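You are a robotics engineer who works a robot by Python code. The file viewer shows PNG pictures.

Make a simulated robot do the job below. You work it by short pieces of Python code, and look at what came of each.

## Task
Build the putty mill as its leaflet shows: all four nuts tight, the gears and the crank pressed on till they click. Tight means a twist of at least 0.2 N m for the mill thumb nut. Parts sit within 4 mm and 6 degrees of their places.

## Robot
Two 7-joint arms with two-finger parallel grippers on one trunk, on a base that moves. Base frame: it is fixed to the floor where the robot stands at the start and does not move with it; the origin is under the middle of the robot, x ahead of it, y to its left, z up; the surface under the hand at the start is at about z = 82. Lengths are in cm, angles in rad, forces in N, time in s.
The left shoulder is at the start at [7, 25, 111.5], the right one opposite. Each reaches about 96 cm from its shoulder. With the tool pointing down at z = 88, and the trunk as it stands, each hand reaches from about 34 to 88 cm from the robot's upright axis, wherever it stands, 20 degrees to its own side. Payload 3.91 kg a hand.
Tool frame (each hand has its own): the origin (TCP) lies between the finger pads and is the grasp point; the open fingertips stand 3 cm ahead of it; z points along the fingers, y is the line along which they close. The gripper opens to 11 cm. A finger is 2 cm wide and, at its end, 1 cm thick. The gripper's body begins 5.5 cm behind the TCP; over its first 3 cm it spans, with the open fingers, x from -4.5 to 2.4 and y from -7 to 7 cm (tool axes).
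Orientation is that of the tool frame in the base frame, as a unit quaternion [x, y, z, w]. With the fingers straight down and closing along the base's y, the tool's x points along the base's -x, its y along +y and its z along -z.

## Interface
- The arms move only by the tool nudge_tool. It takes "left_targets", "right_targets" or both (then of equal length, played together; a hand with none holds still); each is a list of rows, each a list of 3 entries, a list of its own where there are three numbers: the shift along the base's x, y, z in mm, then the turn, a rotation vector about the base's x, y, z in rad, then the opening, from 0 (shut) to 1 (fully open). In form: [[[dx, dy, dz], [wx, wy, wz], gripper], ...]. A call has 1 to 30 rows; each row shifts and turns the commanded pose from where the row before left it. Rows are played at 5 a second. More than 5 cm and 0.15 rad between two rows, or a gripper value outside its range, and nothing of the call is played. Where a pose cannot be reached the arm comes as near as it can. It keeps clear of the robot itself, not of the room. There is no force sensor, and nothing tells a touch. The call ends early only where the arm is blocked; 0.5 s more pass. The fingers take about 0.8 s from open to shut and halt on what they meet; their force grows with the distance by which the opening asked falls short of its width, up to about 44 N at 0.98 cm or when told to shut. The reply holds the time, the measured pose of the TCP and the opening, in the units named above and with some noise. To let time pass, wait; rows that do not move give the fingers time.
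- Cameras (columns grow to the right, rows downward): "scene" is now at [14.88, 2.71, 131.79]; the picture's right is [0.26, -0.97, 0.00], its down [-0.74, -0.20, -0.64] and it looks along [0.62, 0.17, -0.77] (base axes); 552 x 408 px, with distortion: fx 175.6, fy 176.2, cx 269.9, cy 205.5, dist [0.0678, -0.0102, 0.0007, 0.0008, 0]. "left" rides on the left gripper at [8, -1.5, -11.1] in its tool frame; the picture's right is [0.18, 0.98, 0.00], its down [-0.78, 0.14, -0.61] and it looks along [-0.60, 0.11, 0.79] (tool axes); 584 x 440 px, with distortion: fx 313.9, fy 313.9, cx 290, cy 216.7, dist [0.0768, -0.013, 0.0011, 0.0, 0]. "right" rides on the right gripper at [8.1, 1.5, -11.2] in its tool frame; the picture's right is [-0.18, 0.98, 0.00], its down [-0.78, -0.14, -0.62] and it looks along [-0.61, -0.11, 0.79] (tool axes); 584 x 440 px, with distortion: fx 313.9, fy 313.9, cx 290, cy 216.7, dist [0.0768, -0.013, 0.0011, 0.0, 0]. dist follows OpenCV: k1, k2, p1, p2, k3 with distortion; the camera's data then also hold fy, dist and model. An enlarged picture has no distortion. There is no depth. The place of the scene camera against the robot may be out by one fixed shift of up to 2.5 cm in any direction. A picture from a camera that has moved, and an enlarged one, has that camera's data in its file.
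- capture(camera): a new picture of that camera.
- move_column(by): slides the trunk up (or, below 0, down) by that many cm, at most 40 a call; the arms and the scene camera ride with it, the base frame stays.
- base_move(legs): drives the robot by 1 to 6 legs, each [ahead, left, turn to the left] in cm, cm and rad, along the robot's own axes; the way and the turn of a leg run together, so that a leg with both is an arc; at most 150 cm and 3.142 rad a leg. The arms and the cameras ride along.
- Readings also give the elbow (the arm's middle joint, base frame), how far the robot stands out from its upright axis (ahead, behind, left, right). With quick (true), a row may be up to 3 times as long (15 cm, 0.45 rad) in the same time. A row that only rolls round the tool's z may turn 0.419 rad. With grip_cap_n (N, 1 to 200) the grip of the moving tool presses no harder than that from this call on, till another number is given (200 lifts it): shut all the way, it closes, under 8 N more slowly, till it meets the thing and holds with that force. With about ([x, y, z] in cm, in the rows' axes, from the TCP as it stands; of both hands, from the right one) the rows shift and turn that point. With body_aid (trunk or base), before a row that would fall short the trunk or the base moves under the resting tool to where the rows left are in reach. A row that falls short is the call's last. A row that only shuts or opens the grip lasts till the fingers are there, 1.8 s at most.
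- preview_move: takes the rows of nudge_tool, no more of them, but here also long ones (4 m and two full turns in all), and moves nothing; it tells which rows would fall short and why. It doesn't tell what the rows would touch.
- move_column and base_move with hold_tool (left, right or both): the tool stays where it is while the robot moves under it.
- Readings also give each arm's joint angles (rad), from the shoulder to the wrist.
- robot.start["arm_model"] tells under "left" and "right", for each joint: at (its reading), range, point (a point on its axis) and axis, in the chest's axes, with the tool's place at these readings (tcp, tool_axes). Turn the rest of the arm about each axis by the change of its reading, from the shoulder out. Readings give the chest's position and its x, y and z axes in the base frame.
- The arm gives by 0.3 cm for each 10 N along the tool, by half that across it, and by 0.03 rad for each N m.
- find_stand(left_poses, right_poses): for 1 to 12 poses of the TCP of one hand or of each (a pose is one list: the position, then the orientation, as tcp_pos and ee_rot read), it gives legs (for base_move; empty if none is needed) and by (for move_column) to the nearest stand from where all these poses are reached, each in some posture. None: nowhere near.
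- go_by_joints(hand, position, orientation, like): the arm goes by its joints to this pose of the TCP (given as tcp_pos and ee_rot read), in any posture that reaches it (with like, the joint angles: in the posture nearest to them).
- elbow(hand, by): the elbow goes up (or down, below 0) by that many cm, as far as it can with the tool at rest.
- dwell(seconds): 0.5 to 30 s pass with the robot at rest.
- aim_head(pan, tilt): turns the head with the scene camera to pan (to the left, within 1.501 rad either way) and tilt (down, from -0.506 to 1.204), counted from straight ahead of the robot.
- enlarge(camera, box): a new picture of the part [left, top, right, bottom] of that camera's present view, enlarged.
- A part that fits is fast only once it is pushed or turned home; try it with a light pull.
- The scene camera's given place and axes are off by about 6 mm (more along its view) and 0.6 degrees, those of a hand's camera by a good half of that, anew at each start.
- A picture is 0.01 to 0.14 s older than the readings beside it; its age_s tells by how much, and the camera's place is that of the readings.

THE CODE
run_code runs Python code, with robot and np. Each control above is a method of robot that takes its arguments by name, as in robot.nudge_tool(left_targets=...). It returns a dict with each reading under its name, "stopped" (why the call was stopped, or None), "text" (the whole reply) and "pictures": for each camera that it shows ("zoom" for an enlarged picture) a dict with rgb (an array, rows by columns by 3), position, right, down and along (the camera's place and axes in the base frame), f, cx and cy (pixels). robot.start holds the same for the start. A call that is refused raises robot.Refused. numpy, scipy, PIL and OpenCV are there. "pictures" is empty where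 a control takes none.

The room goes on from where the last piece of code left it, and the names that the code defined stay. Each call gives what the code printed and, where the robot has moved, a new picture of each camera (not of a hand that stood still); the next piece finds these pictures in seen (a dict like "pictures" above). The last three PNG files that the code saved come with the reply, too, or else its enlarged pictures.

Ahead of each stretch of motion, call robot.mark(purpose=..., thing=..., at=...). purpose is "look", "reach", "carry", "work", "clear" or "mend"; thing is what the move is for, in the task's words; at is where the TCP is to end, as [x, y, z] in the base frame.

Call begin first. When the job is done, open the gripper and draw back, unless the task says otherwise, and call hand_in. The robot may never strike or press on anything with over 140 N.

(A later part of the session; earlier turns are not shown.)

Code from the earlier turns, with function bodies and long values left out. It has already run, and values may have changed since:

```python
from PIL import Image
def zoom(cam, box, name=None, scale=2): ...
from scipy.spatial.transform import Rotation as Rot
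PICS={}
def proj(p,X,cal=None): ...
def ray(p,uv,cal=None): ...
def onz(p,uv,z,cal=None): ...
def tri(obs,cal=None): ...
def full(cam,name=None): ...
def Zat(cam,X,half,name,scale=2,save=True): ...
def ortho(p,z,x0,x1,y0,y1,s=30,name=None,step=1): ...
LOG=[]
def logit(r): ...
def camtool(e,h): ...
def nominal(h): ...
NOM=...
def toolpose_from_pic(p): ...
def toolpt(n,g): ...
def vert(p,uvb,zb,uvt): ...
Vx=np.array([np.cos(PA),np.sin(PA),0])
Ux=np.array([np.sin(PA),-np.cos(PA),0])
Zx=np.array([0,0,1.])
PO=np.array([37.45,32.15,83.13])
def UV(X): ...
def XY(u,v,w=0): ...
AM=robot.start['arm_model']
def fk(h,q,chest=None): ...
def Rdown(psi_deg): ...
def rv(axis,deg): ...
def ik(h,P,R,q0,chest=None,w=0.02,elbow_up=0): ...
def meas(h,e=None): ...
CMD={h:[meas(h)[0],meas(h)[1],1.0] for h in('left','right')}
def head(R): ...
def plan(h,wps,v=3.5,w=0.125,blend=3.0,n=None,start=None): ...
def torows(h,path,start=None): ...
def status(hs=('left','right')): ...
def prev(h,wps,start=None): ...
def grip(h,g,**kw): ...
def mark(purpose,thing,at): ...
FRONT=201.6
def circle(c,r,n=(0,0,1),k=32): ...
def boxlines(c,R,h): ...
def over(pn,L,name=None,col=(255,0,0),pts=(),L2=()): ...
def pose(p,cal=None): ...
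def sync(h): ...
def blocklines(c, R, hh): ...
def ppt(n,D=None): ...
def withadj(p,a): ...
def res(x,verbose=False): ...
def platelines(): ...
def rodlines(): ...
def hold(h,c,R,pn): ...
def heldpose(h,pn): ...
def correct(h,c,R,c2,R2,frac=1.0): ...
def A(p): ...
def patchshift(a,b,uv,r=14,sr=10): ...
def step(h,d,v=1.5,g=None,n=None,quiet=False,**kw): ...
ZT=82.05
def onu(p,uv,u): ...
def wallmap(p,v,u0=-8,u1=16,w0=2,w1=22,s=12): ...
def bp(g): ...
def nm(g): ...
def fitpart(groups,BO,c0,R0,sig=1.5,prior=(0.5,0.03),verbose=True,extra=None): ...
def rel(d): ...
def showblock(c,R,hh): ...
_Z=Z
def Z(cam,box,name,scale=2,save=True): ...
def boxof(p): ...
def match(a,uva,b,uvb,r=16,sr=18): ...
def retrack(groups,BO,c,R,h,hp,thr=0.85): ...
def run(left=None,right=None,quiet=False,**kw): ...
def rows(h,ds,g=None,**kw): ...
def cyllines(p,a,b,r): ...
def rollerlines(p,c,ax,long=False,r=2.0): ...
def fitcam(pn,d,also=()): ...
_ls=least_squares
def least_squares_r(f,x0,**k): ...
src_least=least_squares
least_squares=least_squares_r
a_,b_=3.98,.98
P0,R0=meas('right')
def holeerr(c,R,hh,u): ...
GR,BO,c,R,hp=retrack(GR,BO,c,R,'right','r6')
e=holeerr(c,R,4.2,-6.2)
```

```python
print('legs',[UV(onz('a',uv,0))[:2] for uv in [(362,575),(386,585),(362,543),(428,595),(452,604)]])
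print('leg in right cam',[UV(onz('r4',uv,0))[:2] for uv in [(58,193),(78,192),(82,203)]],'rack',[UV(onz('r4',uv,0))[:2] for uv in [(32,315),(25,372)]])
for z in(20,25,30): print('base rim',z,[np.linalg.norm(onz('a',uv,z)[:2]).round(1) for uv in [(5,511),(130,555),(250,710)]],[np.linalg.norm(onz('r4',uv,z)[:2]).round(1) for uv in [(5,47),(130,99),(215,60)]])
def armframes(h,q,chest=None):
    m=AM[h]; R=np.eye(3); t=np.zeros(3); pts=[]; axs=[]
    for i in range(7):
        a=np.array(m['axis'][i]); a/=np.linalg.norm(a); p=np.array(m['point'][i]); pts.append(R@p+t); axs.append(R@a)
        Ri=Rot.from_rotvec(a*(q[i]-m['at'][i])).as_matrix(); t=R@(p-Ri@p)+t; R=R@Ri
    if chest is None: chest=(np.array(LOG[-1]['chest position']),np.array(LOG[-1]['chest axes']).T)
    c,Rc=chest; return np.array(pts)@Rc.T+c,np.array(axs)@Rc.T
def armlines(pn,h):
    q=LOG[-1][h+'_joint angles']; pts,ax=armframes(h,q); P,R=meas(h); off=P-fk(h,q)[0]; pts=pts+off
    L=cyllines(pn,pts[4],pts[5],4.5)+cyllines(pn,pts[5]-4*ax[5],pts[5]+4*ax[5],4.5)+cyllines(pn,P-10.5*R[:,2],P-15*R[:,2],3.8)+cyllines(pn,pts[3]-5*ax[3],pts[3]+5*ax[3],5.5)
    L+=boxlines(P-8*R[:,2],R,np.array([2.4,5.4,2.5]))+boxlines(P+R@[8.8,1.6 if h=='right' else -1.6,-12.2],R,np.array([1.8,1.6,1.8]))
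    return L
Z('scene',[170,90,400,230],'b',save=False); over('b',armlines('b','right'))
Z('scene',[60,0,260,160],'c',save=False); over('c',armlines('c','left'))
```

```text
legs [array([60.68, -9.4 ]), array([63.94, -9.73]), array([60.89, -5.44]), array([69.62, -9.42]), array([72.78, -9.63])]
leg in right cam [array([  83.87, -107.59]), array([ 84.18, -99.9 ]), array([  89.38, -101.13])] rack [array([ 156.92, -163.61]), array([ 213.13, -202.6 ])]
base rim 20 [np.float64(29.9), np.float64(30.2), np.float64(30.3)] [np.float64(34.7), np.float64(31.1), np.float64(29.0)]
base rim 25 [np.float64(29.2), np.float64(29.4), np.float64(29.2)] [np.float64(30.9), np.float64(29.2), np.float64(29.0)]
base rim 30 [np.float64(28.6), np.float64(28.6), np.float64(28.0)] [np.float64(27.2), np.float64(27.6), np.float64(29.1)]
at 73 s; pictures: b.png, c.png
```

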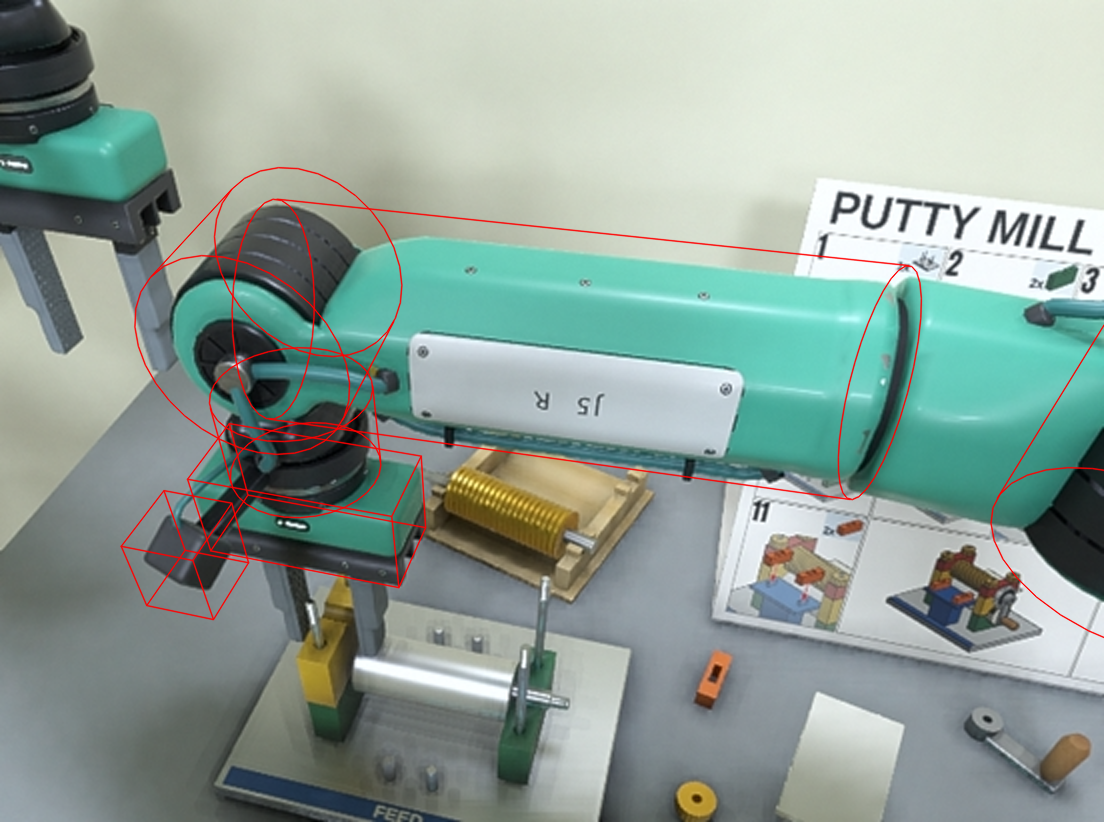

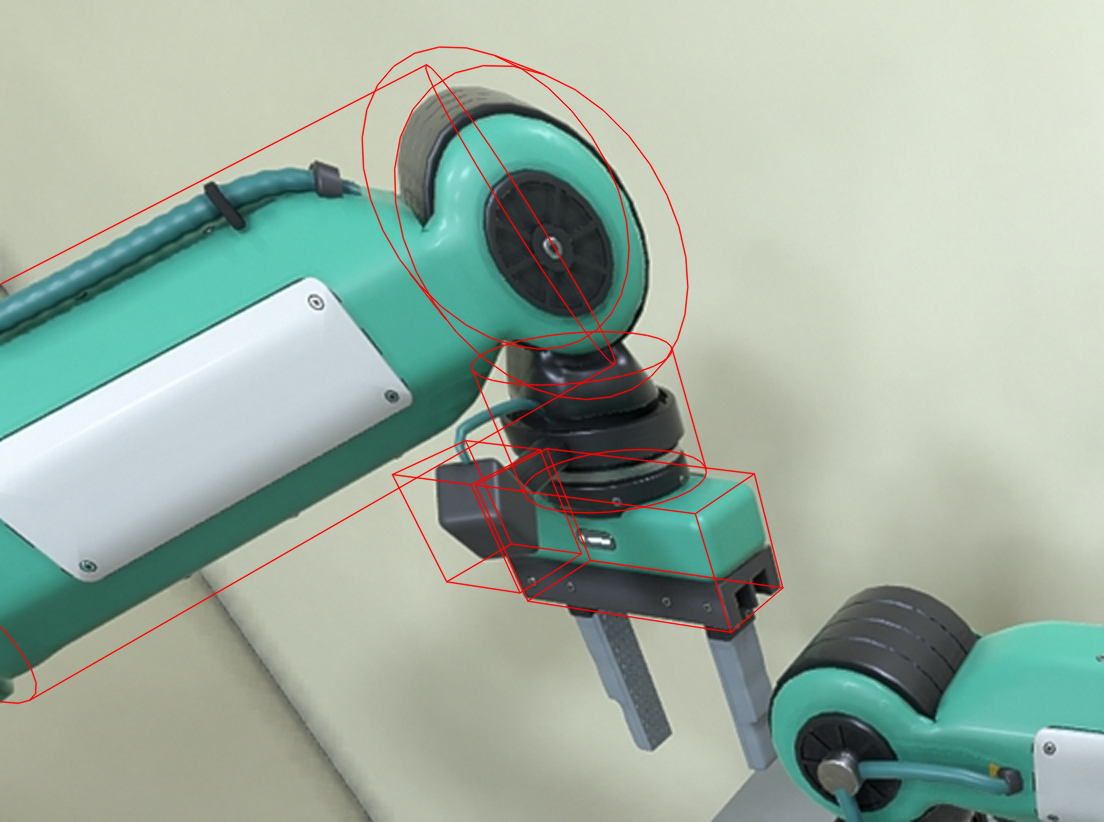

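```python
least_squares=src_least
ps0=dict(robot.start['pictures']['scene'],cam='scene')
print('other leaflet',[UV(onz(ps0,uv,ZT)) for uv in [(473,168),(438,144),(535,163)]],'dial',[UV(onz(ps0,uv,ZT+3)) for uv in [(400,172),(420,161),(477,192),(450,204)]])
def Rtilt(psi,th):
    h=np.array([np.cos(np.radians(psi)),np.sin(np.radians(psi)),0]); return rv(np.cross(h,[0,0,1]),th)@Rdown(psi)
MUV=np.stack([Ux,Vx,Zx],1)
def chestat(u,v,hd,dz):
    p=XY(u,v); Rb=rv([0,0,1],21.6+hd); return np.array([p[0],p[1],111.2+dz])+Rb@[0.5,0,0],Rb
def iksw(h,P,R,q0,chest,up=0.0):
    rg=np.array(AM[h]['range']); q0=np.clip(q0,rg[:,0]+1e-3,rg[:,1]-1e-3)
    def f(q):
        T,Rt,pts=fk(h,q,chest); return np.r_[T-P,20*Rot.from_matrix(Rt@R.T).as_rotvec(),0.05*(pts[3][2]-(pts[1][2]+pts[5][2])/2-up),0.001*(q-q0)]
    s=least_squares(f,q0,bounds=(rg[:,0],rg[:,1])); return s.x,np.linalg.norm(s.fun[:6])
def grid(c,hs,n): return np.array(np.meshgrid(*[np.linspace(a-b,a+b,k) for a,b,k in zip(c,hs,n)])).reshape(3,-1).T
def handpts(h,op):
    sy=1 if h=='right' else -1; S={}
    S['finger']=(np.vstack([grid([0,k*(op/2+.5),1.8],[1,.5,1.2],[3,2,3]) for k in(-1,1)]+[grid([0,k*(op/2+.75),-2.5],[1,.75,3],[3,2,5]) for k in(-1,1)]),0)
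    S['body']=(np.vstack([grid([0,0,-8],[2.4,5.4,2.5],[5,11,5]),grid([-3.4,0,-10],[1.1,2.5,3],[2,4,4])]),0)
    S['cam']=(np.vstack([grid([8.7,1.6*sy,-12.1],[1.7,1.6,1.7],[3,3,3]),grid([5,1*sy,-12.5],[2,1,1],[3,2,2])]),0)
    S['neck']=(grid([0,0,-13],[0,0,2],[1,1,4]),3.6)
    return S
def dseg(P,a,b):
    a=np.array(a,float); d=np.array(b,float)-a; t=np.clip((P-a)@d/(d@d),0,1); return np.linalg.norm(P-a-t[:,None]*d,axis=1)
def dtri(P,T):
    from matplotlib.path import Path
def dpoly(P,T):
    T=np.array(T,float); d=np.min([dseg(P,T[i],T[(i+1)%len(T)]) for i in range(len(T))],0)
    s=np.array([(T[(i+1)%len(T)]-T[i])[0]*(P-T[i])[:,1]-(T[(i+1)%len(T)]-T[i])[1]*(P-T[i])[:,0] for i in range(len(T))]); ins=(s>0).all(0)|(s<0).all(0)
    return np.where(ins,0,d)
def dbox(Q,c,hs): d=np.abs(Q-c)-hs; return np.linalg.norm(np.maximum(d,0),axis=1)+np.minimum(d.max(1),0)
OBS={}
def obst(Q):
    D={'wall':42.0-Q[:,1],'table':Q[:,2]+1.05,
     'leaf':np.hypot(dseg(Q[:,1:],(14.5,-0.9),(29.5,25.0)),np.maximum(0,np.abs(Q[:,0]-38.55)-21.1))-0.25,
     'foot':dbox(Q,[38.55,23.8,-0.9],np.array([21.1,9.45,0.15]))}
    for u in(25.6,51.4): D['gus%d'%u]=np.hypot(dpoly(Q[:,1:],[(15,-.8),(32.2,-.8),(26.4,20)]),np.maximum(0,np.abs(Q[:,0]-u)-.3))
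    for k,(c,hs) in OBS.items(): D[k]=dbox(Q,np.array(c),np.array(hs))
    return D
def clear(h,P,R,op,q=None,chest=None,skip=()):
    S={k:((P+p@R.T),r) for k,(p,r) in handpts(h,op).items()}
    if q is not None:
        pts,ax=armframes(h,q,chest); Wp=P-19*R[:,2]
        S['wrist']=(Wp+np.outer(np.linspace(-1.6,1.6,3),ax[5]),3.9)
        S['fore']=(Wp+np.outer(np.linspace(0.15,0.75,12),(pts[4]-Wp)/0.72),4.7); S['elbow']=(pts[3]+np.outer(np.linspace(0,1,4),pts[4]-pts[3]),6.5)
    out=[]
    for k,(p,r) in S.items():
        for o,d in obst((p-PO)@MUV).items():
            if (k,o) not in skip: out.append((round(float(d.min()-r),2),k,o))
    return sorted(out)
SK=[('finger','table'),('finger','foot')]
qr=np.array([1.4,0.4,-1.5,1.2,-1.5,0.8,0.0])
def nutpose(th,ph,c=(54.7,37.45)):
    R=Rtilt(111.6-ph,th); return XY(c[0],c[1],-0.93)-R@[-1,0,3],R
def yelpose(th,ph):
    R=Rtilt(111.6-ph,th); return XY(47.6,36.83,1.0)-R@[-1,0,3],R
for st in [(45,-45,0,0),(52,-45,20,0),(60,-45,20,0),(55,-45,35,0),(66,-45,25,0)]:
    ch=chestat(*st)
    for nm,fn,op in(('nut',nutpose,4.0),('yel',yelpose,4.0)):
        best=[]
        for th in(35,45,55,62):
            for ph in(8,14,20,28):
                P,R=fn(th,ph); q,e=iksw('right',P,R,qr,ch)
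                if e<0.05: c_=clear('right',P,R,op,q,ch,SK); best.append((c_[0][0],th,ph,c_[:3],q.round(2).tolist()))
        best.sort(reverse=True); print(st,nm); [print('   ',b) for b in best[:2]]
```

```text
other leaflet [array([112.25,  21.45,  -1.08]), array([111.94,  41.08,  -1.08]), array([139.6 ,  21.33,  -1.08])] dial [array([77.36, 19.53,  1.92]), array([89.74, 25.39,  1.92]), array([96.57,  5.68,  1.92]), array([83.34,  1.49,  1.92])]
(45, -45, 0, 0) nut
    (1.46, 62, 28, [(1.46, 'finger', 'wall'), (1.72, 'body', 'table'), (2.56, 'body', 'wall')], [1.32, 0.52, -1.6, 1.04, -0.66, 0.56, -1.22])
    (1.41, 62, 20, [(1.41, 'finger', 'wall'), (1.5, 'body', 'wall'), (1.72, 'body', 'table')], [1.32, 0.46, -1.59, 0.89, -0.55, 0.76, -1.4])
(45, -45, 0, 0) yel
    (0.64, 62, 8, [(0.64, 'body', 'wall'), (1.33, 'body', 'gus51'), (1.66, 'finger', 'gus51')], [1.36, 0.27, -1.62, 0.68, -0.49, 0.98, -1.51])
    (0.52, 55, 8, [(0.52, 'body', 'wall'), (1.14, 'body', 'gus51'), (1.83, 'finger', 'wall')], [1.39, 0.26, -1.61, 0.69, -0.65, 0.99, -1.38])
(52, -45, 20, 0) nut
    (1.46, 62, 28, [(1.46, 'finger', 'wall'), (1.72, 'body', 'table'), (2.56, 'body', 'wall')], [1.18, 0.98, -1.45, 1.42, -1.0, 0.37, -0.86])
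    (1.41, 62, 20, [(1.41, 'finger', 'wall'), (1.5, 'body', 'wall'), (1.72, 'body', 'table')], [1.19, 0.95, -1.45, 1.32, -0.75, 0.53, -1.17])
(52, -45, 20, 0) yel
    (0.64, 62, 8, [(0.64, 'body', 'wall'), (1.33, 'body', 'gus51'), (1.66, 'finger', 'gus51')], [1.29, 0.8, -1.52, 1.18, -0.64, 0.7, -1.31])
    (0.52, 55, 8, [(0.52, 'body', 'wall'), (1.14, 'body', 'gus51'), (1.83, 'finger', 'wall')], [1.33, 0.78, -1.53, 1.19, -0.83, 0.75, -1.12])
(60, -45, 20, 0) nut
    (1.46, 62, 28, [(1.46, 'finger', 'wall'), (1.72, 'body', 'table'), (2.56, 'body', 'wall')], [1.24, 0.84, -1.53, 1.39, -1.23, 0.3, -0.58])
    (1.41, 62, 20, [(1.41, 'finger', 'wall'), (1.5, 'body', 'wall'), (1.72, 'body', 'table')], [1.25, 0.82, -1.52, 1.29, -0.84, 0.44, -1.03])
(60, -45, 20, 0) yel
    (0.64, 62, 8, [(0.64, 'body', 'wall'), (1.33, 'body', 'gus51'), (1.66, 'finger', 'gus51')], [1.32, 0.65, -1.56, 1.11, -0.66, 0.63, -1.24])
    (0.52, 55, 8, [(0.52, 'body', 'wall'), (1.14, 'body', 'gus51'), (1.83, 'finger', 'wall')], [1.36, 0.63, -1.57, 1.11, -0.86, 0.69, -1.04])
(55, -45, 35, 0) nut
    (1.46, 62, 28, [(1.46, 'finger', 'wall'), (1.72, 'body', 'table'), (2.56, 'body', 'wall')], [0.67, 1.3, -0.94, 1.61, -1.2, 0.32, -0.68])
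    (1.41, 62, 20, [(1.41, 'finger', 'wall'), (1.5, 'body', 'wall'), (1.72, 'body', 'table')], [0.73, 1.28, -0.98, 1.52, -0.86, 0.46, -1.07])
(55, -45, 35, 0) yel
    (0.64, 62, 8, [(0.64, 'body', 'wall'), (1.33, 'body', 'gus51'), (1.66, 'finger', 'gus51')], [1.07, 1.17, -1.29, 1.41, -0.72, 0.62, -1.22])
    (0.52, 55, 8, [(0.52, 'body', 'wall'), (1.14, 'body', 'gus51'), (1.83, 'finger', 'wall')], [1.16, 1.15, -1.35, 1.42, -0.93, 0.67, -1.01])
(66, -45, 25, 0) nut
    (1.46, 62, 28, [(1.46, 'finger', 'wall'), (1.72, 'body', 'table'), (2.56, 'body', 'wall')], [1.24, 0.86, -1.53, 1.42, -1.54, 0.26, -0.24])
    (1.41, 62, 20, [(1.41, 'finger', 'wall'), (1.5, 'body', 'wall'), (1.72, 'body', 'table')], [1.24, 0.84, -1.52, 1.33, -0.99, 0.36, -0.85])
(66, -45, 25, 0) yel
    (0.64, 62, 8, [(0.64, 'body', 'wall'), (1.33, 'body', 'gus51'), (1.66, 'finger', 'gus51')], [1.32, 0.67, -1.56, 1.14, -0.72, 0.56, -1.15])
    (0.52, 55, 8, [(0.52, 'body', 'wall'), (1.14, 'body', 'gus51'), (1.83, 'finger', 'wall')], [1.36, 0.65, -1.57, 1.13, -0.93, 0.63, -0.94])
at 73 s; pictures: none, as the robot has not moved
```

```python
def yelpose(th,ph,u=48.5,w=1.0):
    R=Rtilt(111.6-ph,th); return XY(u,36.85-0.078*(u-47.3),w)-R@[-1,0,3],R
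for st in [(38,-45,0,0),(42,-45,0,0),(45,-45,0,0),(42,-45,10,0)]:
    ch=chestat(*st); print(st)
    for th,ph in[(55,12),(60,12),(60,15),(65,15),(70,15)]:
        P,R=yelpose(th,ph); q,e=iksw('right',P,R,qr,ch); c_=clear('right',P,R,3.6,q,ch,SK)
        print('  ',th,ph,round(e,2),c_[:3],[x for x in c_ if x[1] in('fore','wrist','neck')][0],q.round(2))
print('place')
for st in [(16.1,-46.7,0,0),(16.1,-46.7,0,10),(5,-50,0,0),(16,-56,0,0),(16,-56,0,8)]:
    ch=chestat(*st)
    for th in(60,):
      for up in (0,8):
        R=Rtilt(21.6,th); o=[]
        for w in(14.5,5.9):
            P=XY(6.2,-2.9,w)-R@[-1,0,3]; q,e=iksw('right',P,R,np.array([1.4,0.0,-1.5,2.0,-1.2,1.7,1.0]),ch,up); o+=[q.round(2),round(e,2)]
        print(st,th,up,*o)
```

```text
(38, -45, 0, 0)
   55 12 0.0 [(1.0, 'body', 'wall'), (1.02, 'body', 'gus51'), (1.73, 'finger', 'gus51')] (3.83, 'fore', 'leaf') [ 1.38  0.42 -1.59  0.81 -0.68  0.98 -1.36]
   60 12 0.0 [(1.14, 'body', 'wall'), (1.35, 'body', 'gus51'), (1.61, 'finger', 'gus51')] (4.06, 'neck', 'wall') [ 1.36  0.43 -1.59  0.8  -0.56  0.97 -1.46]
   60 15 0.0 [(0.95, 'body', 'gus51'), (1.46, 'finger', 'gus51'), (1.49, 'body', 'wall')] (4.59, 'fore', 'leaf') [ 1.36  0.46 -1.59  0.86 -0.59  0.89 -1.4 ]
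   65 15 0.0 [(1.35, 'finger', 'gus51'), (1.46, 'body', 'gus51'), (1.65, 'body', 'wall')] (4.82, 'neck', 'wall') [ 1.34  0.47 -1.59  0.85 -0.46  0.88 -1.51]
   70 15 0.0 [(1.23, 'finger', 'gus51'), (1.79, 'body', 'wall'), (1.88, 'body', 'foot')] (3.98, 'neck', 'foot') [ 1.31  0.47 -1.59  0.83 -0.33  0.89 -1.62]
(42, -45, 0, 0)
   55 12 0.0 [(1.0, 'body', 'wall'), (1.02, 'body', 'gus51'), (1.73, 'finger', 'gus51')] (3.91, 'neck', 'wall') [ 1.39  0.37 -1.6   0.81 -0.69  0.93 -1.32]
   60 12 0.0 [(1.14, 'body', 'wall'), (1.35, 'body', 'gus51'), (1.61, 'finger', 'gus51')] (4.06, 'neck', 'wall') [ 1.37  0.38 -1.6   0.8  -0.57  0.91 -1.42]
   60 15 0.0 [(0.95, 'body', 'gus51'), (1.46, 'finger', 'gus51'), (1.49, 'body', 'wall')] (4.65, 'neck', 'wall') [ 1.36  0.41 -1.6   0.87 -0.6   0.84 -1.36]
   65 15 0.0 [(1.35, 'finger', 'gus51'), (1.46, 'body', 'gus51'), (1.65, 'body', 'wall')] (4.82, 'neck', 'wall') [ 1.34  0.42 -1.6   0.86 -0.47  0.83 -1.48]
   70 15 0.0 [(1.23, 'finger', 'gus51'), (1.79, 'body', 'wall'), (1.88, 'body', 'foot')] (3.98, 'neck', 'foot') [ 1.32  0.42 -1.6   0.84 -0.33  0.83 -1.6 ]
(45, -45, 0, 0)
   55 12 0.0 [(1.0, 'body', 'wall'), (1.02, 'body', 'gus51'), (1.73, 'finger', 'gus51')] (3.91, 'neck', 'wall') [ 1.39  0.32 -1.61  0.8  -0.7   0.9  -1.29]
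   60 12 0.0 [(1.14, 'body', 'wall'), (1.35, 'body', 'gus51'), (1.61, 'finger', 'gus51')] (4.06, 'neck', 'wall') [ 1.37  0.33 -1.61  0.8  -0.58  0.88 -1.4 ]
   60 15 0.0 [(0.95, 'body', 'gus51'), (1.46, 'finger', 'gus51'), (1.49, 'body', 'wall')] (4.65, 'neck', 'wall') [ 1.37  0.36 -1.61  0.86 -0.61  0.8  -1.34]
   65 15 0.0 [(1.35, 'finger', 'gus51'), (1.46, 'body', 'gus51'), (1.65, 'body', 'wall')] (4.82, 'neck', 'wall') [ 1.35  0.37 -1.61  0.86 -0.47  0.79 -1.46]
   70 15 0.0 [(1.23, 'finger', 'gus51'), (1.79, 'body', 'wall'), (1.88, 'body', 'foot')] (3.98, 'neck', 'foot') [ 1.32  0.38 -1.61  0.84 -0.33  0.79 -1.58]
(42, -45, 10, 0)
   55 12 0.0 [(1.0, 'body', 'wall'), (1.02, 'body', 'gus51'), (1.73, 'finger', 'gus51')] (3.91, 'neck', 'wall') [ 1.35  0.69 -1.55  1.08 -0.76  0.84 -1.23]
   60 12 0.0 [(1.14, 'body', 'wall'), (1.35, 'body', 'gus51'), (1.61, 'finger', 'gus51')] (4.06, 'neck', 'wall') [ 1.33  0.7  -1.54  1.07 -0.64  0.81 -1.34]
   60 15 0.0 [(0.95, 'body', 'gus51'), (1.46, 'finger', 'gus51'), (1.49, 'body', 'wall')] (4.65, 'neck', 'wall') [ 1.32  0.72 -1.54  1.12 -0.67  0.74 -1.28]
   65 15 0.0 [(1.35, 'finger', 'gus51'), (1.46, 'body', 'gus51'), (1.65, 'body', 'wall')] (4.82, 'neck', 'wall') [ 1.29  0.73 -1.54  1.11 -0.53  0.73 -1.42]
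   70 15 0.0 [(1.23, 'finger', 'gus51'), (1.79, 'body', 'wall'), (1.88, 'body', 'foot')] (3.98, 'neck', 'foot') [ 1.26  0.73 -1.53  1.1  -0.38  0.73 -1.55]
place
(16.1, -46.7, 0, 0) 60 0 [ 1.72 -0.09 -1.71  2.17 -2.37  2.01  2.14] 0.05 [ 1.54 -0.1  -1.86  2.13 -2.58  2.01  2.16] 0.03
(16.1, -46.7, 0, 0) 60 8 [ 1.76 -0.09 -1.72  2.17 -2.34  1.98  2.16] 0.0 [ 1.66 -0.14 -1.93  2.13 -2.47  1.93  2.28] 0.0
(16.1, -46.7, 0, 10) 60 0 [ 1.5  -0.1  -1.88  2.12 -2.62  2.01  2.16] 0.03 [ 1.33 -0.1  -2.01  2.02 -2.82  1.96  2.16] 0.0
(16.1, -46.7, 0, 10) 60 8 [ 1.64 -0.15 -1.96  2.12 -2.49  1.92  2.3 ] 0.0 [ 1.54 -0.21 -2.15  2.02 -2.59  1.85  2.41] 0.0
(5, -50, 0, 0) 60 0 [ 1.58  0.27 -1.65  2.39 -2.56  2.01  1.92] 0.02 [ 1.45  0.26 -1.83  2.34 -2.79  1.96  1.98] 0.0
(5, -50, 0, 0) 60 8 [ 1.76  0.24 -1.78  2.39 -2.45  1.9   2.08] 0.0 [ 1.66  0.19 -1.99  2.34 -2.63  1.87  2.2 ] 0.0
(16, -56, 0, 0) 60 0 [ 1.55  0.05 -1.6   2.02 -2.61  1.9   1.8 ] 0.0 [ 1.45  0.04 -1.76  1.98 -2.74  1.84  1.89] 0.0
(16, -56, 0, 0) 60 8 [ 1.76  0.02 -1.76  2.02 -2.43  1.77  1.99] 0.0 [ 1.66 -0.02 -1.93  1.98 -2.56  1.73  2.1 ] 0.0
(16, -56, 0, 8) 60 0 [ 1.45  0.04 -1.75  1.98 -2.73  1.84  1.88] 0.0 [ 1.35  0.02 -1.9   1.9  -2.85  1.77  1.97] 0.0
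(16, -56, 0, 8) 60 8 [ 1.66 -0.02 -1.91  1.98 -2.55  1.73  2.09] 0.0 [ 1.56 -0.07 -2.08  1.9  -2.66  1.67  2.2 ] 0.0
at 73 s; pictures: none, as the robot has not moved
```

```python
OBS.update(blue=([57.5,1.5,2.3],[6.5,5.5,3.4]),white=([26,-1,1.9],[4,5.5,3]),dial=([88,12,1],[13,13,3]),crank=([41,7,0.8],[4,3,2]),mill=([0,0,6],[8,4,6.3]))
def checkpath(h,path,chest=None,q0=None,skip=SK,every=1):
    q=np.array(LOG[-1][h+'_joint angles']) if q0 is None else q0; out=[]
    chest=chest or (np.array(LOG[-1]['chest position']),np.array(LOG[-1]['chest axes']).T)
    for i,(P,R,g) in enumerate(path):
        q,e=iksw(h,P,R,q,chest); c_=clear(h,P,R,max(g*11,2.0),q,chest,skip); out.append((c_[0],i,round(e,2),q.round(2).tolist()))
    print('worst',sorted(out)[:3],'max ik err',max(o[2] for o in out),'end q',out[-1][3]); return q
mark('clear','yellow block',CMD['right'][0]+[0,0,9])
run(right=plan('right',[(CMD['right'][0]+[0,0,9],None,None),(XY(22,-2,19),Rdown(165),0.38)],blend=2))
PN,RN=nutpose(60,22)
mark('reach','nut',PN)
r=robot.base_move(legs=[[1.7,-21,0]]); logit(r); print(r['stopped'],r['robot x, y, heading'],UV([*r['robot x, y, heading'][:2],0]))
for h in('left','right'): sync(h)
status()
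wps=[(XY(60,6,17),Rtilt(125,35),None),(XY(68,22,12),Rtilt(100,55),None),(PN+XY(6,-2.5,6)-PO,RN,None)]
path=plan('right',wps); q=checkpath('right',path); print(prev('right',wps+[(PN,RN,None)]))
```

```text
right t 76.5 P [ 43.52  11.14 101.95] UV [21.77 -2.09 18.82] head 164.9 err [-0.17  0.18 -0.18] [-0.003 -0.006 -0.001] w 4.16 q [1.702, 0.501, -1.433, 2.07, -1.381, 1.695, -0.911] elb [55.43, -23.62, 116.41]
None [9.0, -18.46, 0.381] [ 36.58 -45.08 -83.13]
left t 78.5 P [ 45.94  36.74 105.2 ] UV [-1.14  9.58 22.07] head 200.4 err [0. 0. 0.] [0. 0. 0.] w 5.69 q [1.649, 1.108, -1.328, 1.817, 1.688, -1.861, 0.707] elb [11.36, 46.91, 113.4]
right t 78.5 P [ 52.81  -7.55 102.09] UV [42.57 -0.33 18.96] head 165.1 err [0. 0. 0.] [0. 0. 0.] w 4.16 q [1.7, 0.503, -1.431, 2.07, -1.379, 1.693, -0.913] elb [64.49, -42.18, 116.46]
worst [((3.43, 'finger', 'leaf'), 11, np.float64(0.0), [1.53, 1.09, -1.56, 1.62, -0.85, 1.13, -1.18]), ((3.45, 'finger', 'leaf'), 14, np.float64(0.0), [1.43, 0.98, -1.52, 1.35, -0.71, 1.01, -1.27]), ((3.81, 'finger', 'wall'), 18, np.float64(0.0), [1.38, 0.74, -1.54, 1.04, -0.63, 0.9, -1.33])] max ik err 0.0 end q [1.38, 0.74, -1.54, 1.04, -0.63, 0.9, -1.33]
every row is in reach
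at 79 s; pictures: scene, right, left
```

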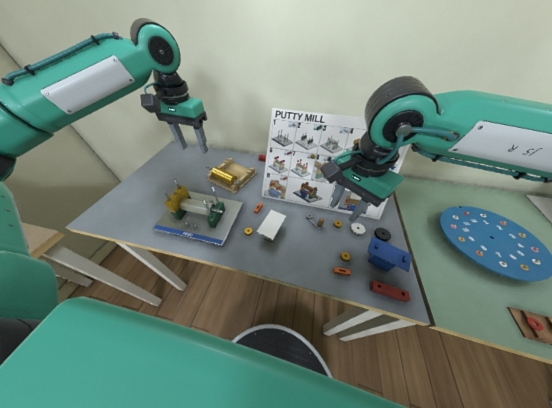

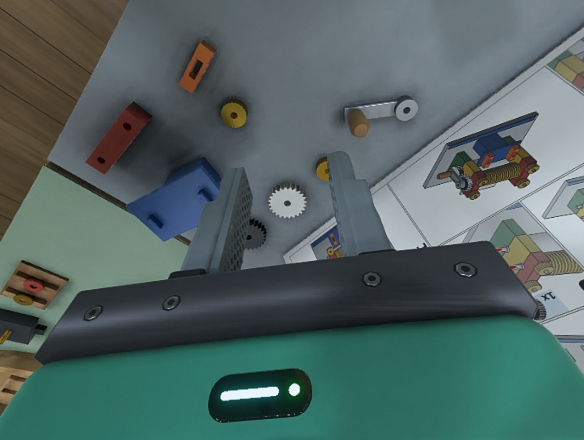

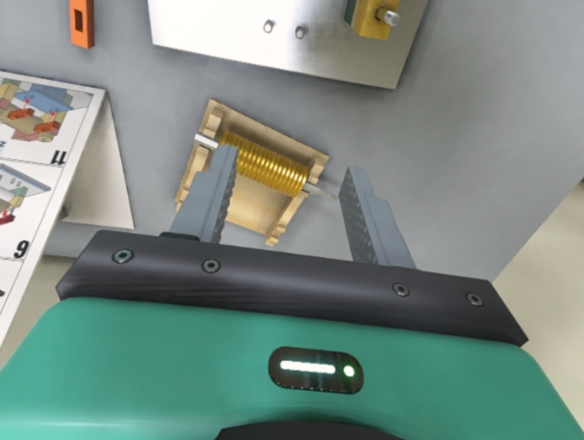

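```python
Z('right',[200,70,440,250],'r_parts',save=False); Z('right',[70,30,290,250],'r_parts2',save=False); Z('left',[150,80,370,250],'l_gr',save=False)
run(right=path)
def leaflines():
    L=[np.array([XY(17.5,14.3,-.8),XY(59.6,14.3,-.8),XY(59.6,29.3,25),XY(17.5,29.3,25),XY(17.5,14.3,-.8)]),np.array([XY(17.5,14.3,-.8),XY(17.5,33.2,-.8),XY(59.6,33.2,-.8),XY(59.6,14.3,-.8)])]
    L.append(np.array([XY(51.4,15,-.8),XY(51.4,32.2,-.8),XY(51.4,26.4,20)])); L.append(np.array([XY(35,40.6,-1.05),XY(66,40.6,-1.05)]))
    return [np.concatenate([np.linspace(a,b,12) for a,b in zip(l,l[1:])]) for l in L]
Z('right',[60,0,520,300],'r7',save=False); y2=XY(45.62,36.98,3.12)
over('r7',leaflines()+blocklines(y2,Rdown(111.6-4.5),4.2)[:6]+[circle(XY(54.7,37.45,0.05),1.25)])
```

```text
right t 82.8 P [ 92.14 -13.5   90.64] UV [62.58 34.04  7.51] head 89.2 err [-0.14  0.02  0.07] [ 0.002  0.004 -0.   ] w 4.16 q [1.227, 0.735, -1.222, 1.079, -0.904, 0.972, -1.201] elb [61.57, -51.78, 101.54]
at 83 s; pictures: scene, right, r7.png
```

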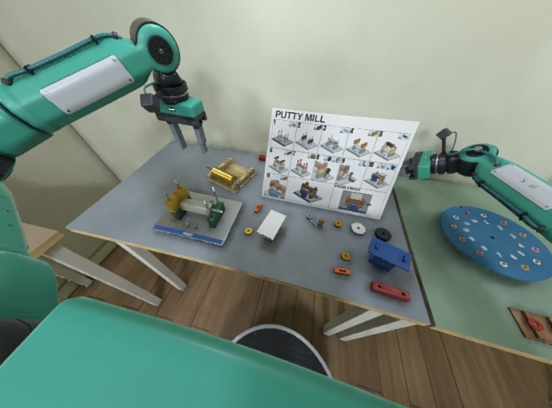

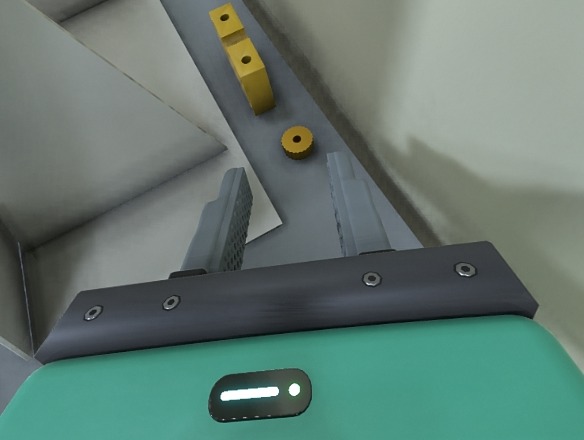

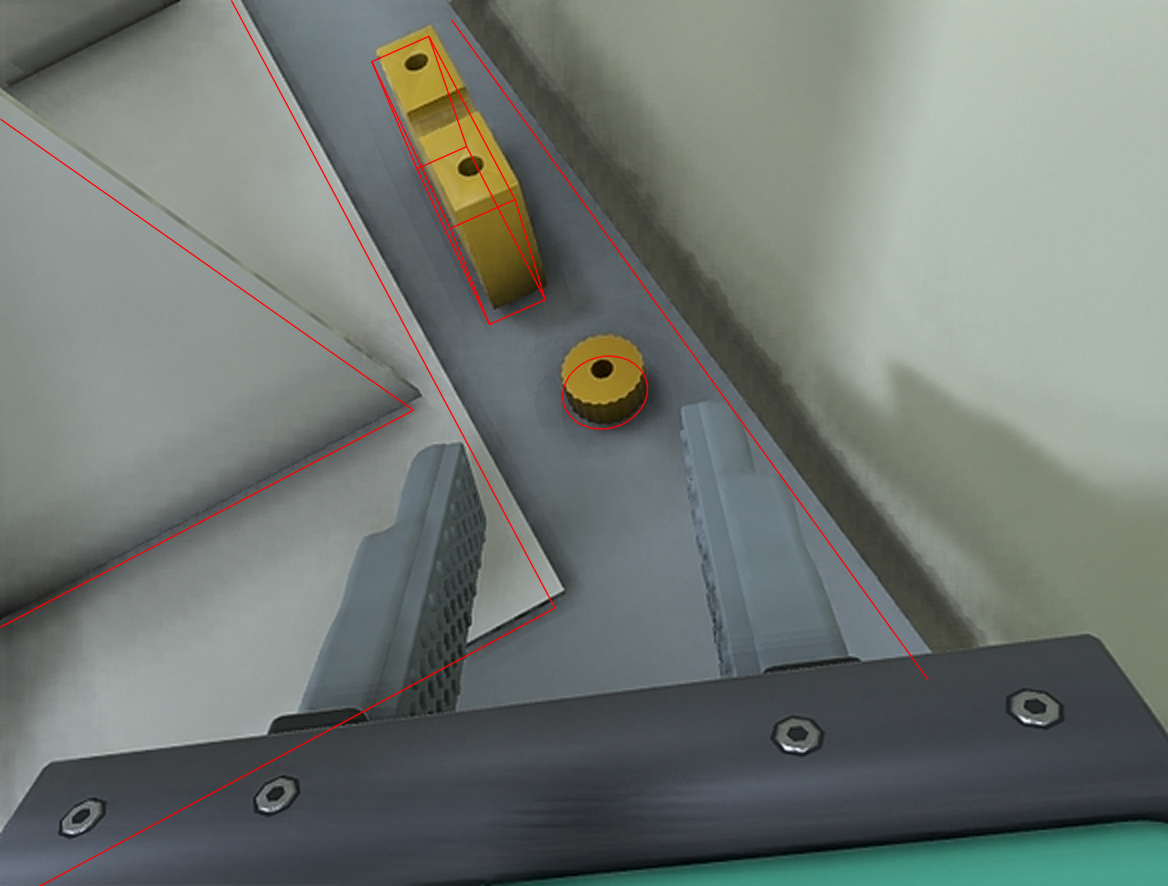

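```python
Z('right',[190,0,350,170],'r8')
for n,a,b in [('yh far',(416,62),(690,517)),('yh near',(470,166),(599,626))]:
    X,e=tri([('r7',a),('l7',b)]); print(n,UV(X),np.round(e,2))
X,e=tri([('r7',(564,590)),('l7',(329,631))]); print('foot',UV(X),np.round(e,2))
for zt in(81.9,82.1,82.3):
    q=[onz('r7',uv,zt+4.25) for uv in[(416,62),(470,166)]]; b=[onz('r7',uv,zt) for uv in[(495,308),(546,283)]]; t=[onz('r7',uv,zt+4.25) for uv in[(455,211),(519,182)]]
    print(zt,[UV(x)[:2] for x in q],np.linalg.norm(q[0]-q[1]).round(3),'bottom',[UV(x)[:2] for x in b],'top',[UV(x)[:2] for x in t],'nut',UV(onz('r7',(602,369),zt+1.1)),'foot',UV(onz('r7',(564,590),zt+.3)),UV(onz('r7',(421,395),zt+.3)),'edge',UV(onz('r7',(930,653),zt)),UV(onz('r7',(450,0),zt)))
print('gusset',[UV(onu('r7',uv,51.2)) for uv in[(421,395),(200,237),(0,88)]])
```

```text
yh far [42.84 37.3   3.25] [0.15 0.15]
yh near [47.98 36.9   3.27] [0.18 0.18]
foot [59.36 33.44 -0.66] [0.23 0.23]
81.9 [array([42.42, 37.51]), array([47.61, 37.14])] 5.206 bottom [array([48.92, 36.13]), array([48.98, 38.03])] top [array([48.93, 36.06]), array([49.07, 38.07])] nut [53.84 37.79 -0.13] foot [59.22 33.66 -0.93] [50.93 32.63 -0.93] edge [65.46 41.11 -1.23] [33.58 41.1  -1.23]
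82.1 [array([42.72, 37.46]), array([47.85, 37.09])] 5.145 bottom [array([49.1 , 36.11]), array([49.16, 37.99])] top [array([49.16, 36.03]), array([49.29, 38.02])] nut [53.99 37.75  0.07] foot [59.3  33.66 -0.73] [51.09 32.64 -0.73] edge [65.49 41.04 -1.03] [33.9  41.03 -1.03]
82.3 [array([43.02, 37.42]), array([48.09, 37.05])] 5.085 bottom [array([49.28, 36.08]), array([49.34, 37.94])] top [array([49.38, 36.  ]), array([49.52, 37.96])] nut [54.13 37.71  0.27] foot [59.39 33.66 -0.53] [51.26 32.65 -0.53] edge [65.51 40.97 -0.83] [34.23 40.96 -0.83]
gusset [array([51.2 , 32.64, -0.6 ]), array([51.2 , 30.24,  7.57]), array([51.2 , 29.09, 11.79])]
at 83 s; pictures: r8.png
```

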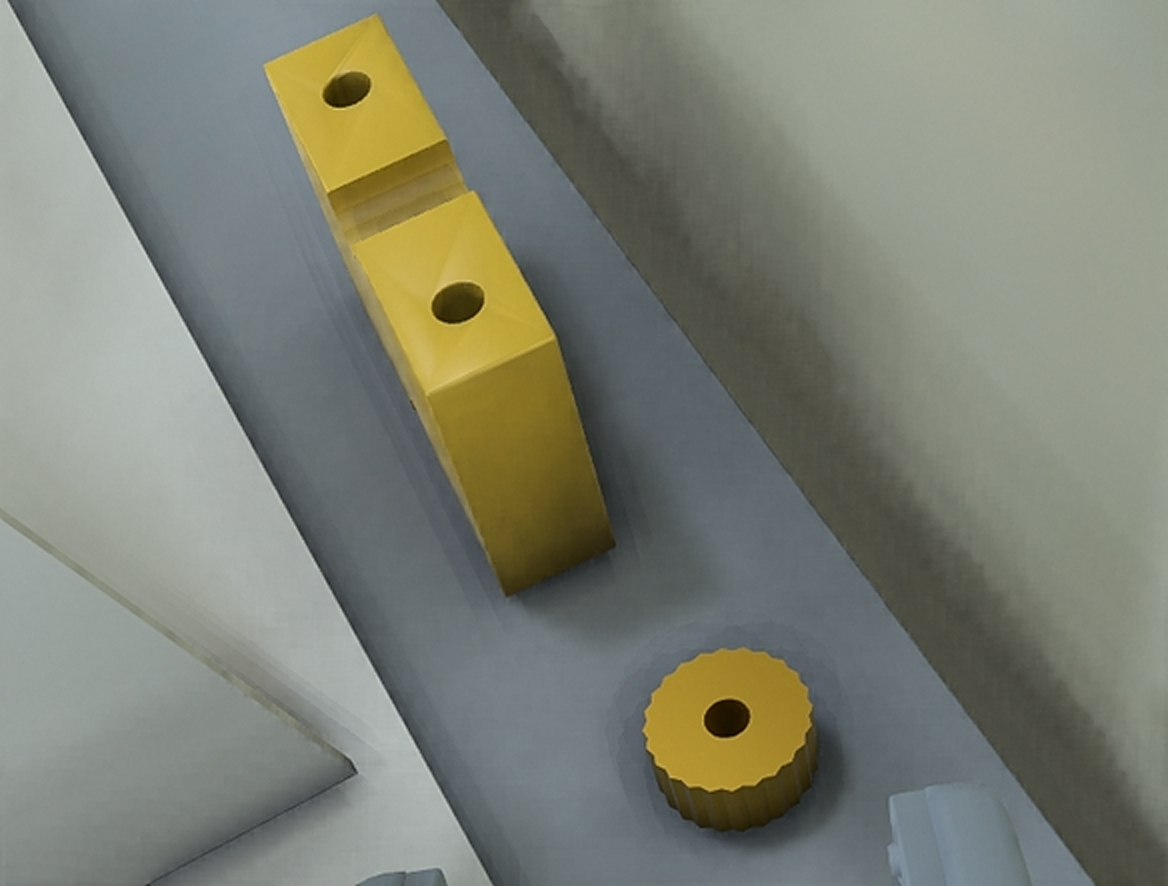

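```python
ZT=81.98
print('nut d',np.linalg.norm(onz('r8',(643,720),ZT+1.1)-onz('r8',(816,715),ZT+1.1)),vert('r8',(733,831),ZT,(730,790)),vert('r8',(507,597),ZT,(428,393)))
SH=np.array([-0.35,0.45,-0.1]); _ob=obst
def obst(Q): return _ob(Q-SH)
def nutpose(th,ph,c=(53.9,37.78),gap=0.15,zt=ZT):
    R=Rtilt(111.6-ph,th); h=R[:,2]*[1,1,0]; h/=np.linalg.norm(h); p=XY(c[0],c[1]); p[2]=zt+gap; return p+0.15*h-R@[-1,0,3],R
PN,RN=nutpose(60,22)
path=plan('right',[(PN+[0.1,0,2.0],RN,0.38)],v=2.2); checkpath('right',path+[(PN,RN,0.38)])
run(right=path)
Z('right',[190,40,420,240],'r9')
```

```text
nut d 2.53302508971331 (array([92.23, -5.26, 81.98]), array([92.33, -5.25, 83.03]), np.float64(1.05)) (array([89.06, -0.18, 81.98]), array([89.06, -0.18, 86.26]), np.float64(4.28))
worst [((1.28, 'finger', 'wall'), 5, np.float64(0.0), [1.35, 0.56, -1.57, 0.9, -0.6, 0.84, -1.37]), ((1.37, 'finger', 'wall'), 6, np.float64(0.0), [1.32, 0.55, -1.57, 0.87, -0.58, 0.84, -1.41]), ((1.55, 'finger', 'wall'), 4, np.float64(0.0), [1.35, 0.58, -1.56, 0.91, -0.6, 0.84, -1.36])] max ik err 0.0 end q [1.32, 0.55, -1.57, 0.87, -0.58, 0.84, -1.41]
right t 84.4 P [92.38 -5.96 86.46] UV [55.65 37.04  3.33] head 89.2 err [-0.13  0.05 -0.04] [ 0.003  0.003 -0.001] w 4.16 q [1.208, 0.559, -1.232, 0.93, -0.934, 0.918, -1.234] elb [62.94, -45.23, 99.84]
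at 84 s; pictures: scene, right, r9.png
```

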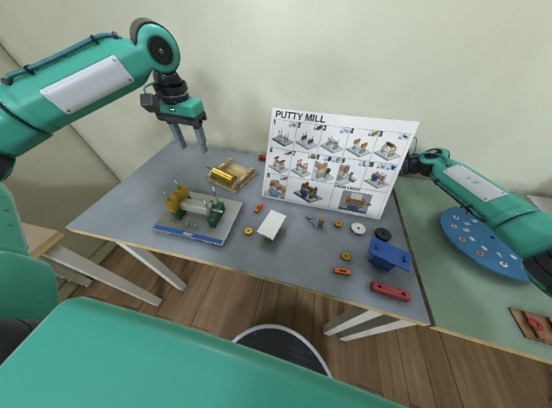

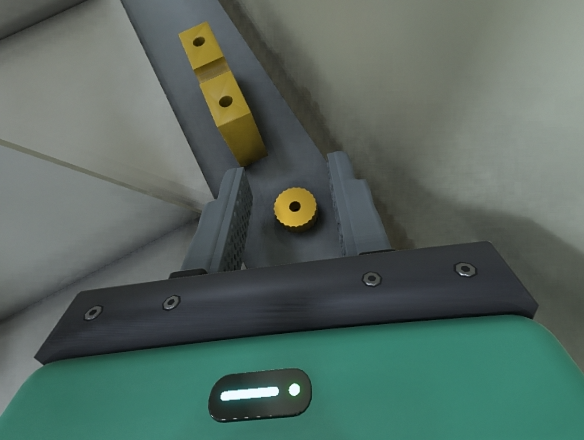

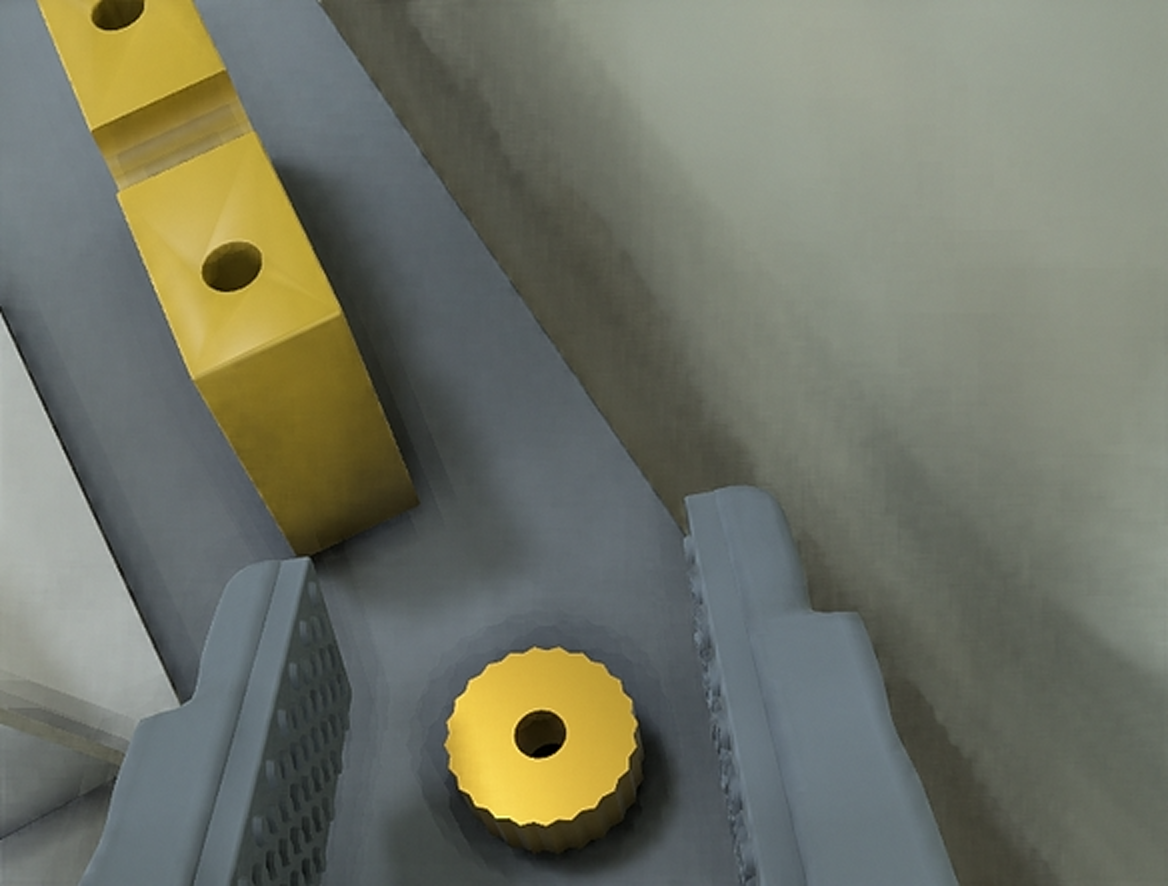

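```python
for n,a,b in [('nut',(540,733),(727,718)),('yh near',(232,266),(458,302)),('yh far',(118,12),(346,89)),('ybot',(418,503),(616,546))]:
    X,e=tri([('r9',a),('r8',b)]); print(n,X.round(2),UV(X),np.round(e,2))
print('nut d at 83.05',np.linalg.norm(onz('r9',(445,742),83.05)-onz('r9',(637,726),83.05)),UV(onz('r9',(540,733),83.05)))
print('holes',np.linalg.norm(onz('r9',(232,266),86.25)-onz('r9',(118,12),86.25)))
print(camtool(LOG[-1],'right')[0],camtool(LOG[-2],'right')[0],np.mean([camtool(e,'right')[0] for e in LOG],0),np.std([camtool(e,'right')[0] for e in LOG],0),np.mean([camtool(e,'left')[0] for e in LOG],0))
P,R=meas('right'); print(proj(PICS['r9'],[P+R@[x,y,3] for x in(1,-1) for y in(-2.08,2.08)]))
```

```text
nut [92.39 -3.75 82.66] [53.6  37.87 -0.47] [0.01 0.01]
yh near [89.39  2.09 85.75] [47.07 37.22  2.62] [0.06 0.06]
yh far [87.85  6.84 86.01] [42.09 37.55  2.88] [0.07 0.07]
ybot [90.79  1.01 81.37] [48.59 38.13 -1.76] [0.04 0.04]
nut d at 83.05 2.510573390072712 [53.78 37.83 -0.08]
holes 5.220972684727196
[  8.3458   1.5161 -11.2055] [  7.9879   1.358  -10.9741] [  8.1063   1.5061 -11.1959] [0.1009 0.0953 0.08  ] [  8.0248  -1.4225 -11.0102]
[[317.8698 579.44  ]
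 [675.5284 523.1864]
 [359.9036 718.0625]
 [693.4635 669.4955]]
at 84 s; pictures: none, as the robot has not moved
```

```python
def logof(p):
    p=PICS[p] if isinstance(p,str) else p
    for e in LOG[::-1]:
        if np.allclose(e['cams'][p['cam']]['position'],p.get('pos0',p['position']),atol=1e-6): return e
def camfromtcp(e,h):
    P,R=meas(h,e); t0,R0=NOM[h]; return R@R0,P+R@t0
for pn in['l4','l9','r3','t1','r6','t3']:
    p=PICS[pn]; e=logof(pn); h=p['cam']; Rt,tt=camfromtcp(e,h); Rc,tc=pose({k:v for k,v in p.items() if k!='adj'},{h:np.zeros(6)})
    d=tt-tc; w=Rot.from_matrix(Rt@Rc.T).as_rotvec(); lever=XY(0,0,8)-tc
    print(pn,'adj at target',(p['adj'][:3]+np.cross(p['adj'][3:],lever)).round(2),'tcp-cam',(d+np.cross(w,lever)).round(2),' rest',(p['adj'][:3]+np.cross(p['adj'][3:],lever)-d-np.cross(w,lever)).round(2),(p['adj'][3:]-w).round(4))
def usetcp(p):
    p=PICS[p] if isinstance(p,str) else p
    if p['cam']=='scene' or 'pos0' in p: return p
    e=logof(p); R,t=camfromtcp(e,p['cam']); p['pos0']=p['position']; p['position']=t; p['right'],p['down'],p['along']=R.T; p.pop('adj',None); return p
for pn in('r7','r8','r9'): usetcp(pn)
for n,a,b in [('nut',(540,733),(727,718)),('yh near',(232,266),(458,302)),('yh far',(118,12),(346,89)),('ybot',(418,503),(616,546))]:
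    X,e=tri([('r9',a),('r8',b)]); print(n,X.round(2),UV(X),np.round(e,2))
```

```text
l4 adj at target [ 0.02  0.2  -0.26] tcp-cam [-0.    0.14 -0.06]  rest [ 0.02  0.06 -0.2 ] [-0.0007 -0.0002  0.0011]
l9 adj at target [-0.01  0.12 -0.09] tcp-cam [-0.02 -0.06  0.15]  rest [ 0.    0.18 -0.25] [ 0.0014  0.0001 -0.0004]
r3 adj at target [ 0.03  0.13 -0.15] tcp-cam [ 0.    0.12 -0.03]  rest [ 0.03  0.01 -0.12] [ 0.004  -0.0025  0.0004]
t1 adj at target [ 0.21 -0.03 -0.05] tcp-cam [ 0.13 -0.14  0.01]  rest [ 0.08  0.11 -0.06] [ 0.0043 -0.0032 -0.0011]
r6 adj at target [ 0.13  0.01 -0.14] tcp-cam [ 0.04 -0.19  0.04]  rest [ 0.09  0.2  -0.18] [ 0.002  -0.0018  0.0039]
t3 adj at target [ 0.11  0.06 -0.15] tcp-cam [ 0.11 -0.06 -0.04]  rest [ 0.    0.12 -0.11] [ 0.0003 -0.005   0.0054]
nut [92.44 -4.31 83.27] [54.14 37.71  0.14] [0.03 0.03]
yh near [89.71  0.72 86.8 ] [48.46 37.02  3.67] [0.01 0.01]
yh far [88.21  5.39 86.85] [43.57 37.34  3.72] [0.05 0.05]
ybot [90.95 -0.01 82.38] [49.6  37.91 -0.75] [0.03 0.03]
at 84 s; pictures: none, as the robot has not moved
```

```python
NOM={h:(np.mean([camtool(e,h)[0] for e in LOG],0) if False else NOM[h][0],NOM[h][1]) for h in NOM}
MEANCT={h:(np.mean([camtool(e,h)[0] for e in LOG],0),Rot.from_rotvec(np.mean([camtool(e,h)[1] for e in LOG],0)).as_matrix()) for h in('left','right')}
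def blend(p):
    if p['cam']=='scene' or 'pos0' in p: return p
    h=p['cam']; e=LOG[-1]; P,R=meas(h,e); t0,R0=MEANCT[h]; Rt,tt=R@R0,P+R@t0
    Rc,tc=pose(p,{h:np.zeros(6)}); p['pos0']=p['position']; p['position']=(tt+tc)/2
    Rm=Rot.from_rotvec(Rot.from_matrix(Rt@Rc.T).as_rotvec()/2).as_matrix()@Rc; p['right'],p['down'],p['along']=Rm.T; return p
def Z(cam,box,name,scale=2,save=True):
    p=_Z(cam,box,name,scale,save); p['box']=list(box); return blend(p)
run(right=plan('right',[(PN+[0.12,-0.03,0.03],RN,0.36)],v=1.2))
grip('right',0.0)
Z('right',[190,40,420,240],'r10')
```

```text
right t 85.5 P [92.36 -5.93 84.46] UV [55.62 37.04  1.33] head 89.5 err [-0.17  0.11 -0.07] [0.003 0.002 0.001] w 3.95 q [1.18, 0.543, -1.222, 0.899, -0.929, 0.915, -1.276] elb [62.62, -44.93, 98.66]
right t 86.1 P [92.52 -6.06 84.63] UV [55.8  37.14  1.5 ] head 89.1 err [-0.01 -0.02  0.1 ] [-0.     0.004 -0.002] w 2.23 q [1.182, 0.543, -1.222, 0.895, -0.929, 0.92, -1.278] elb [62.49, -44.7, 99.02]
at 86 s; pictures: scene, right, r10.png
```

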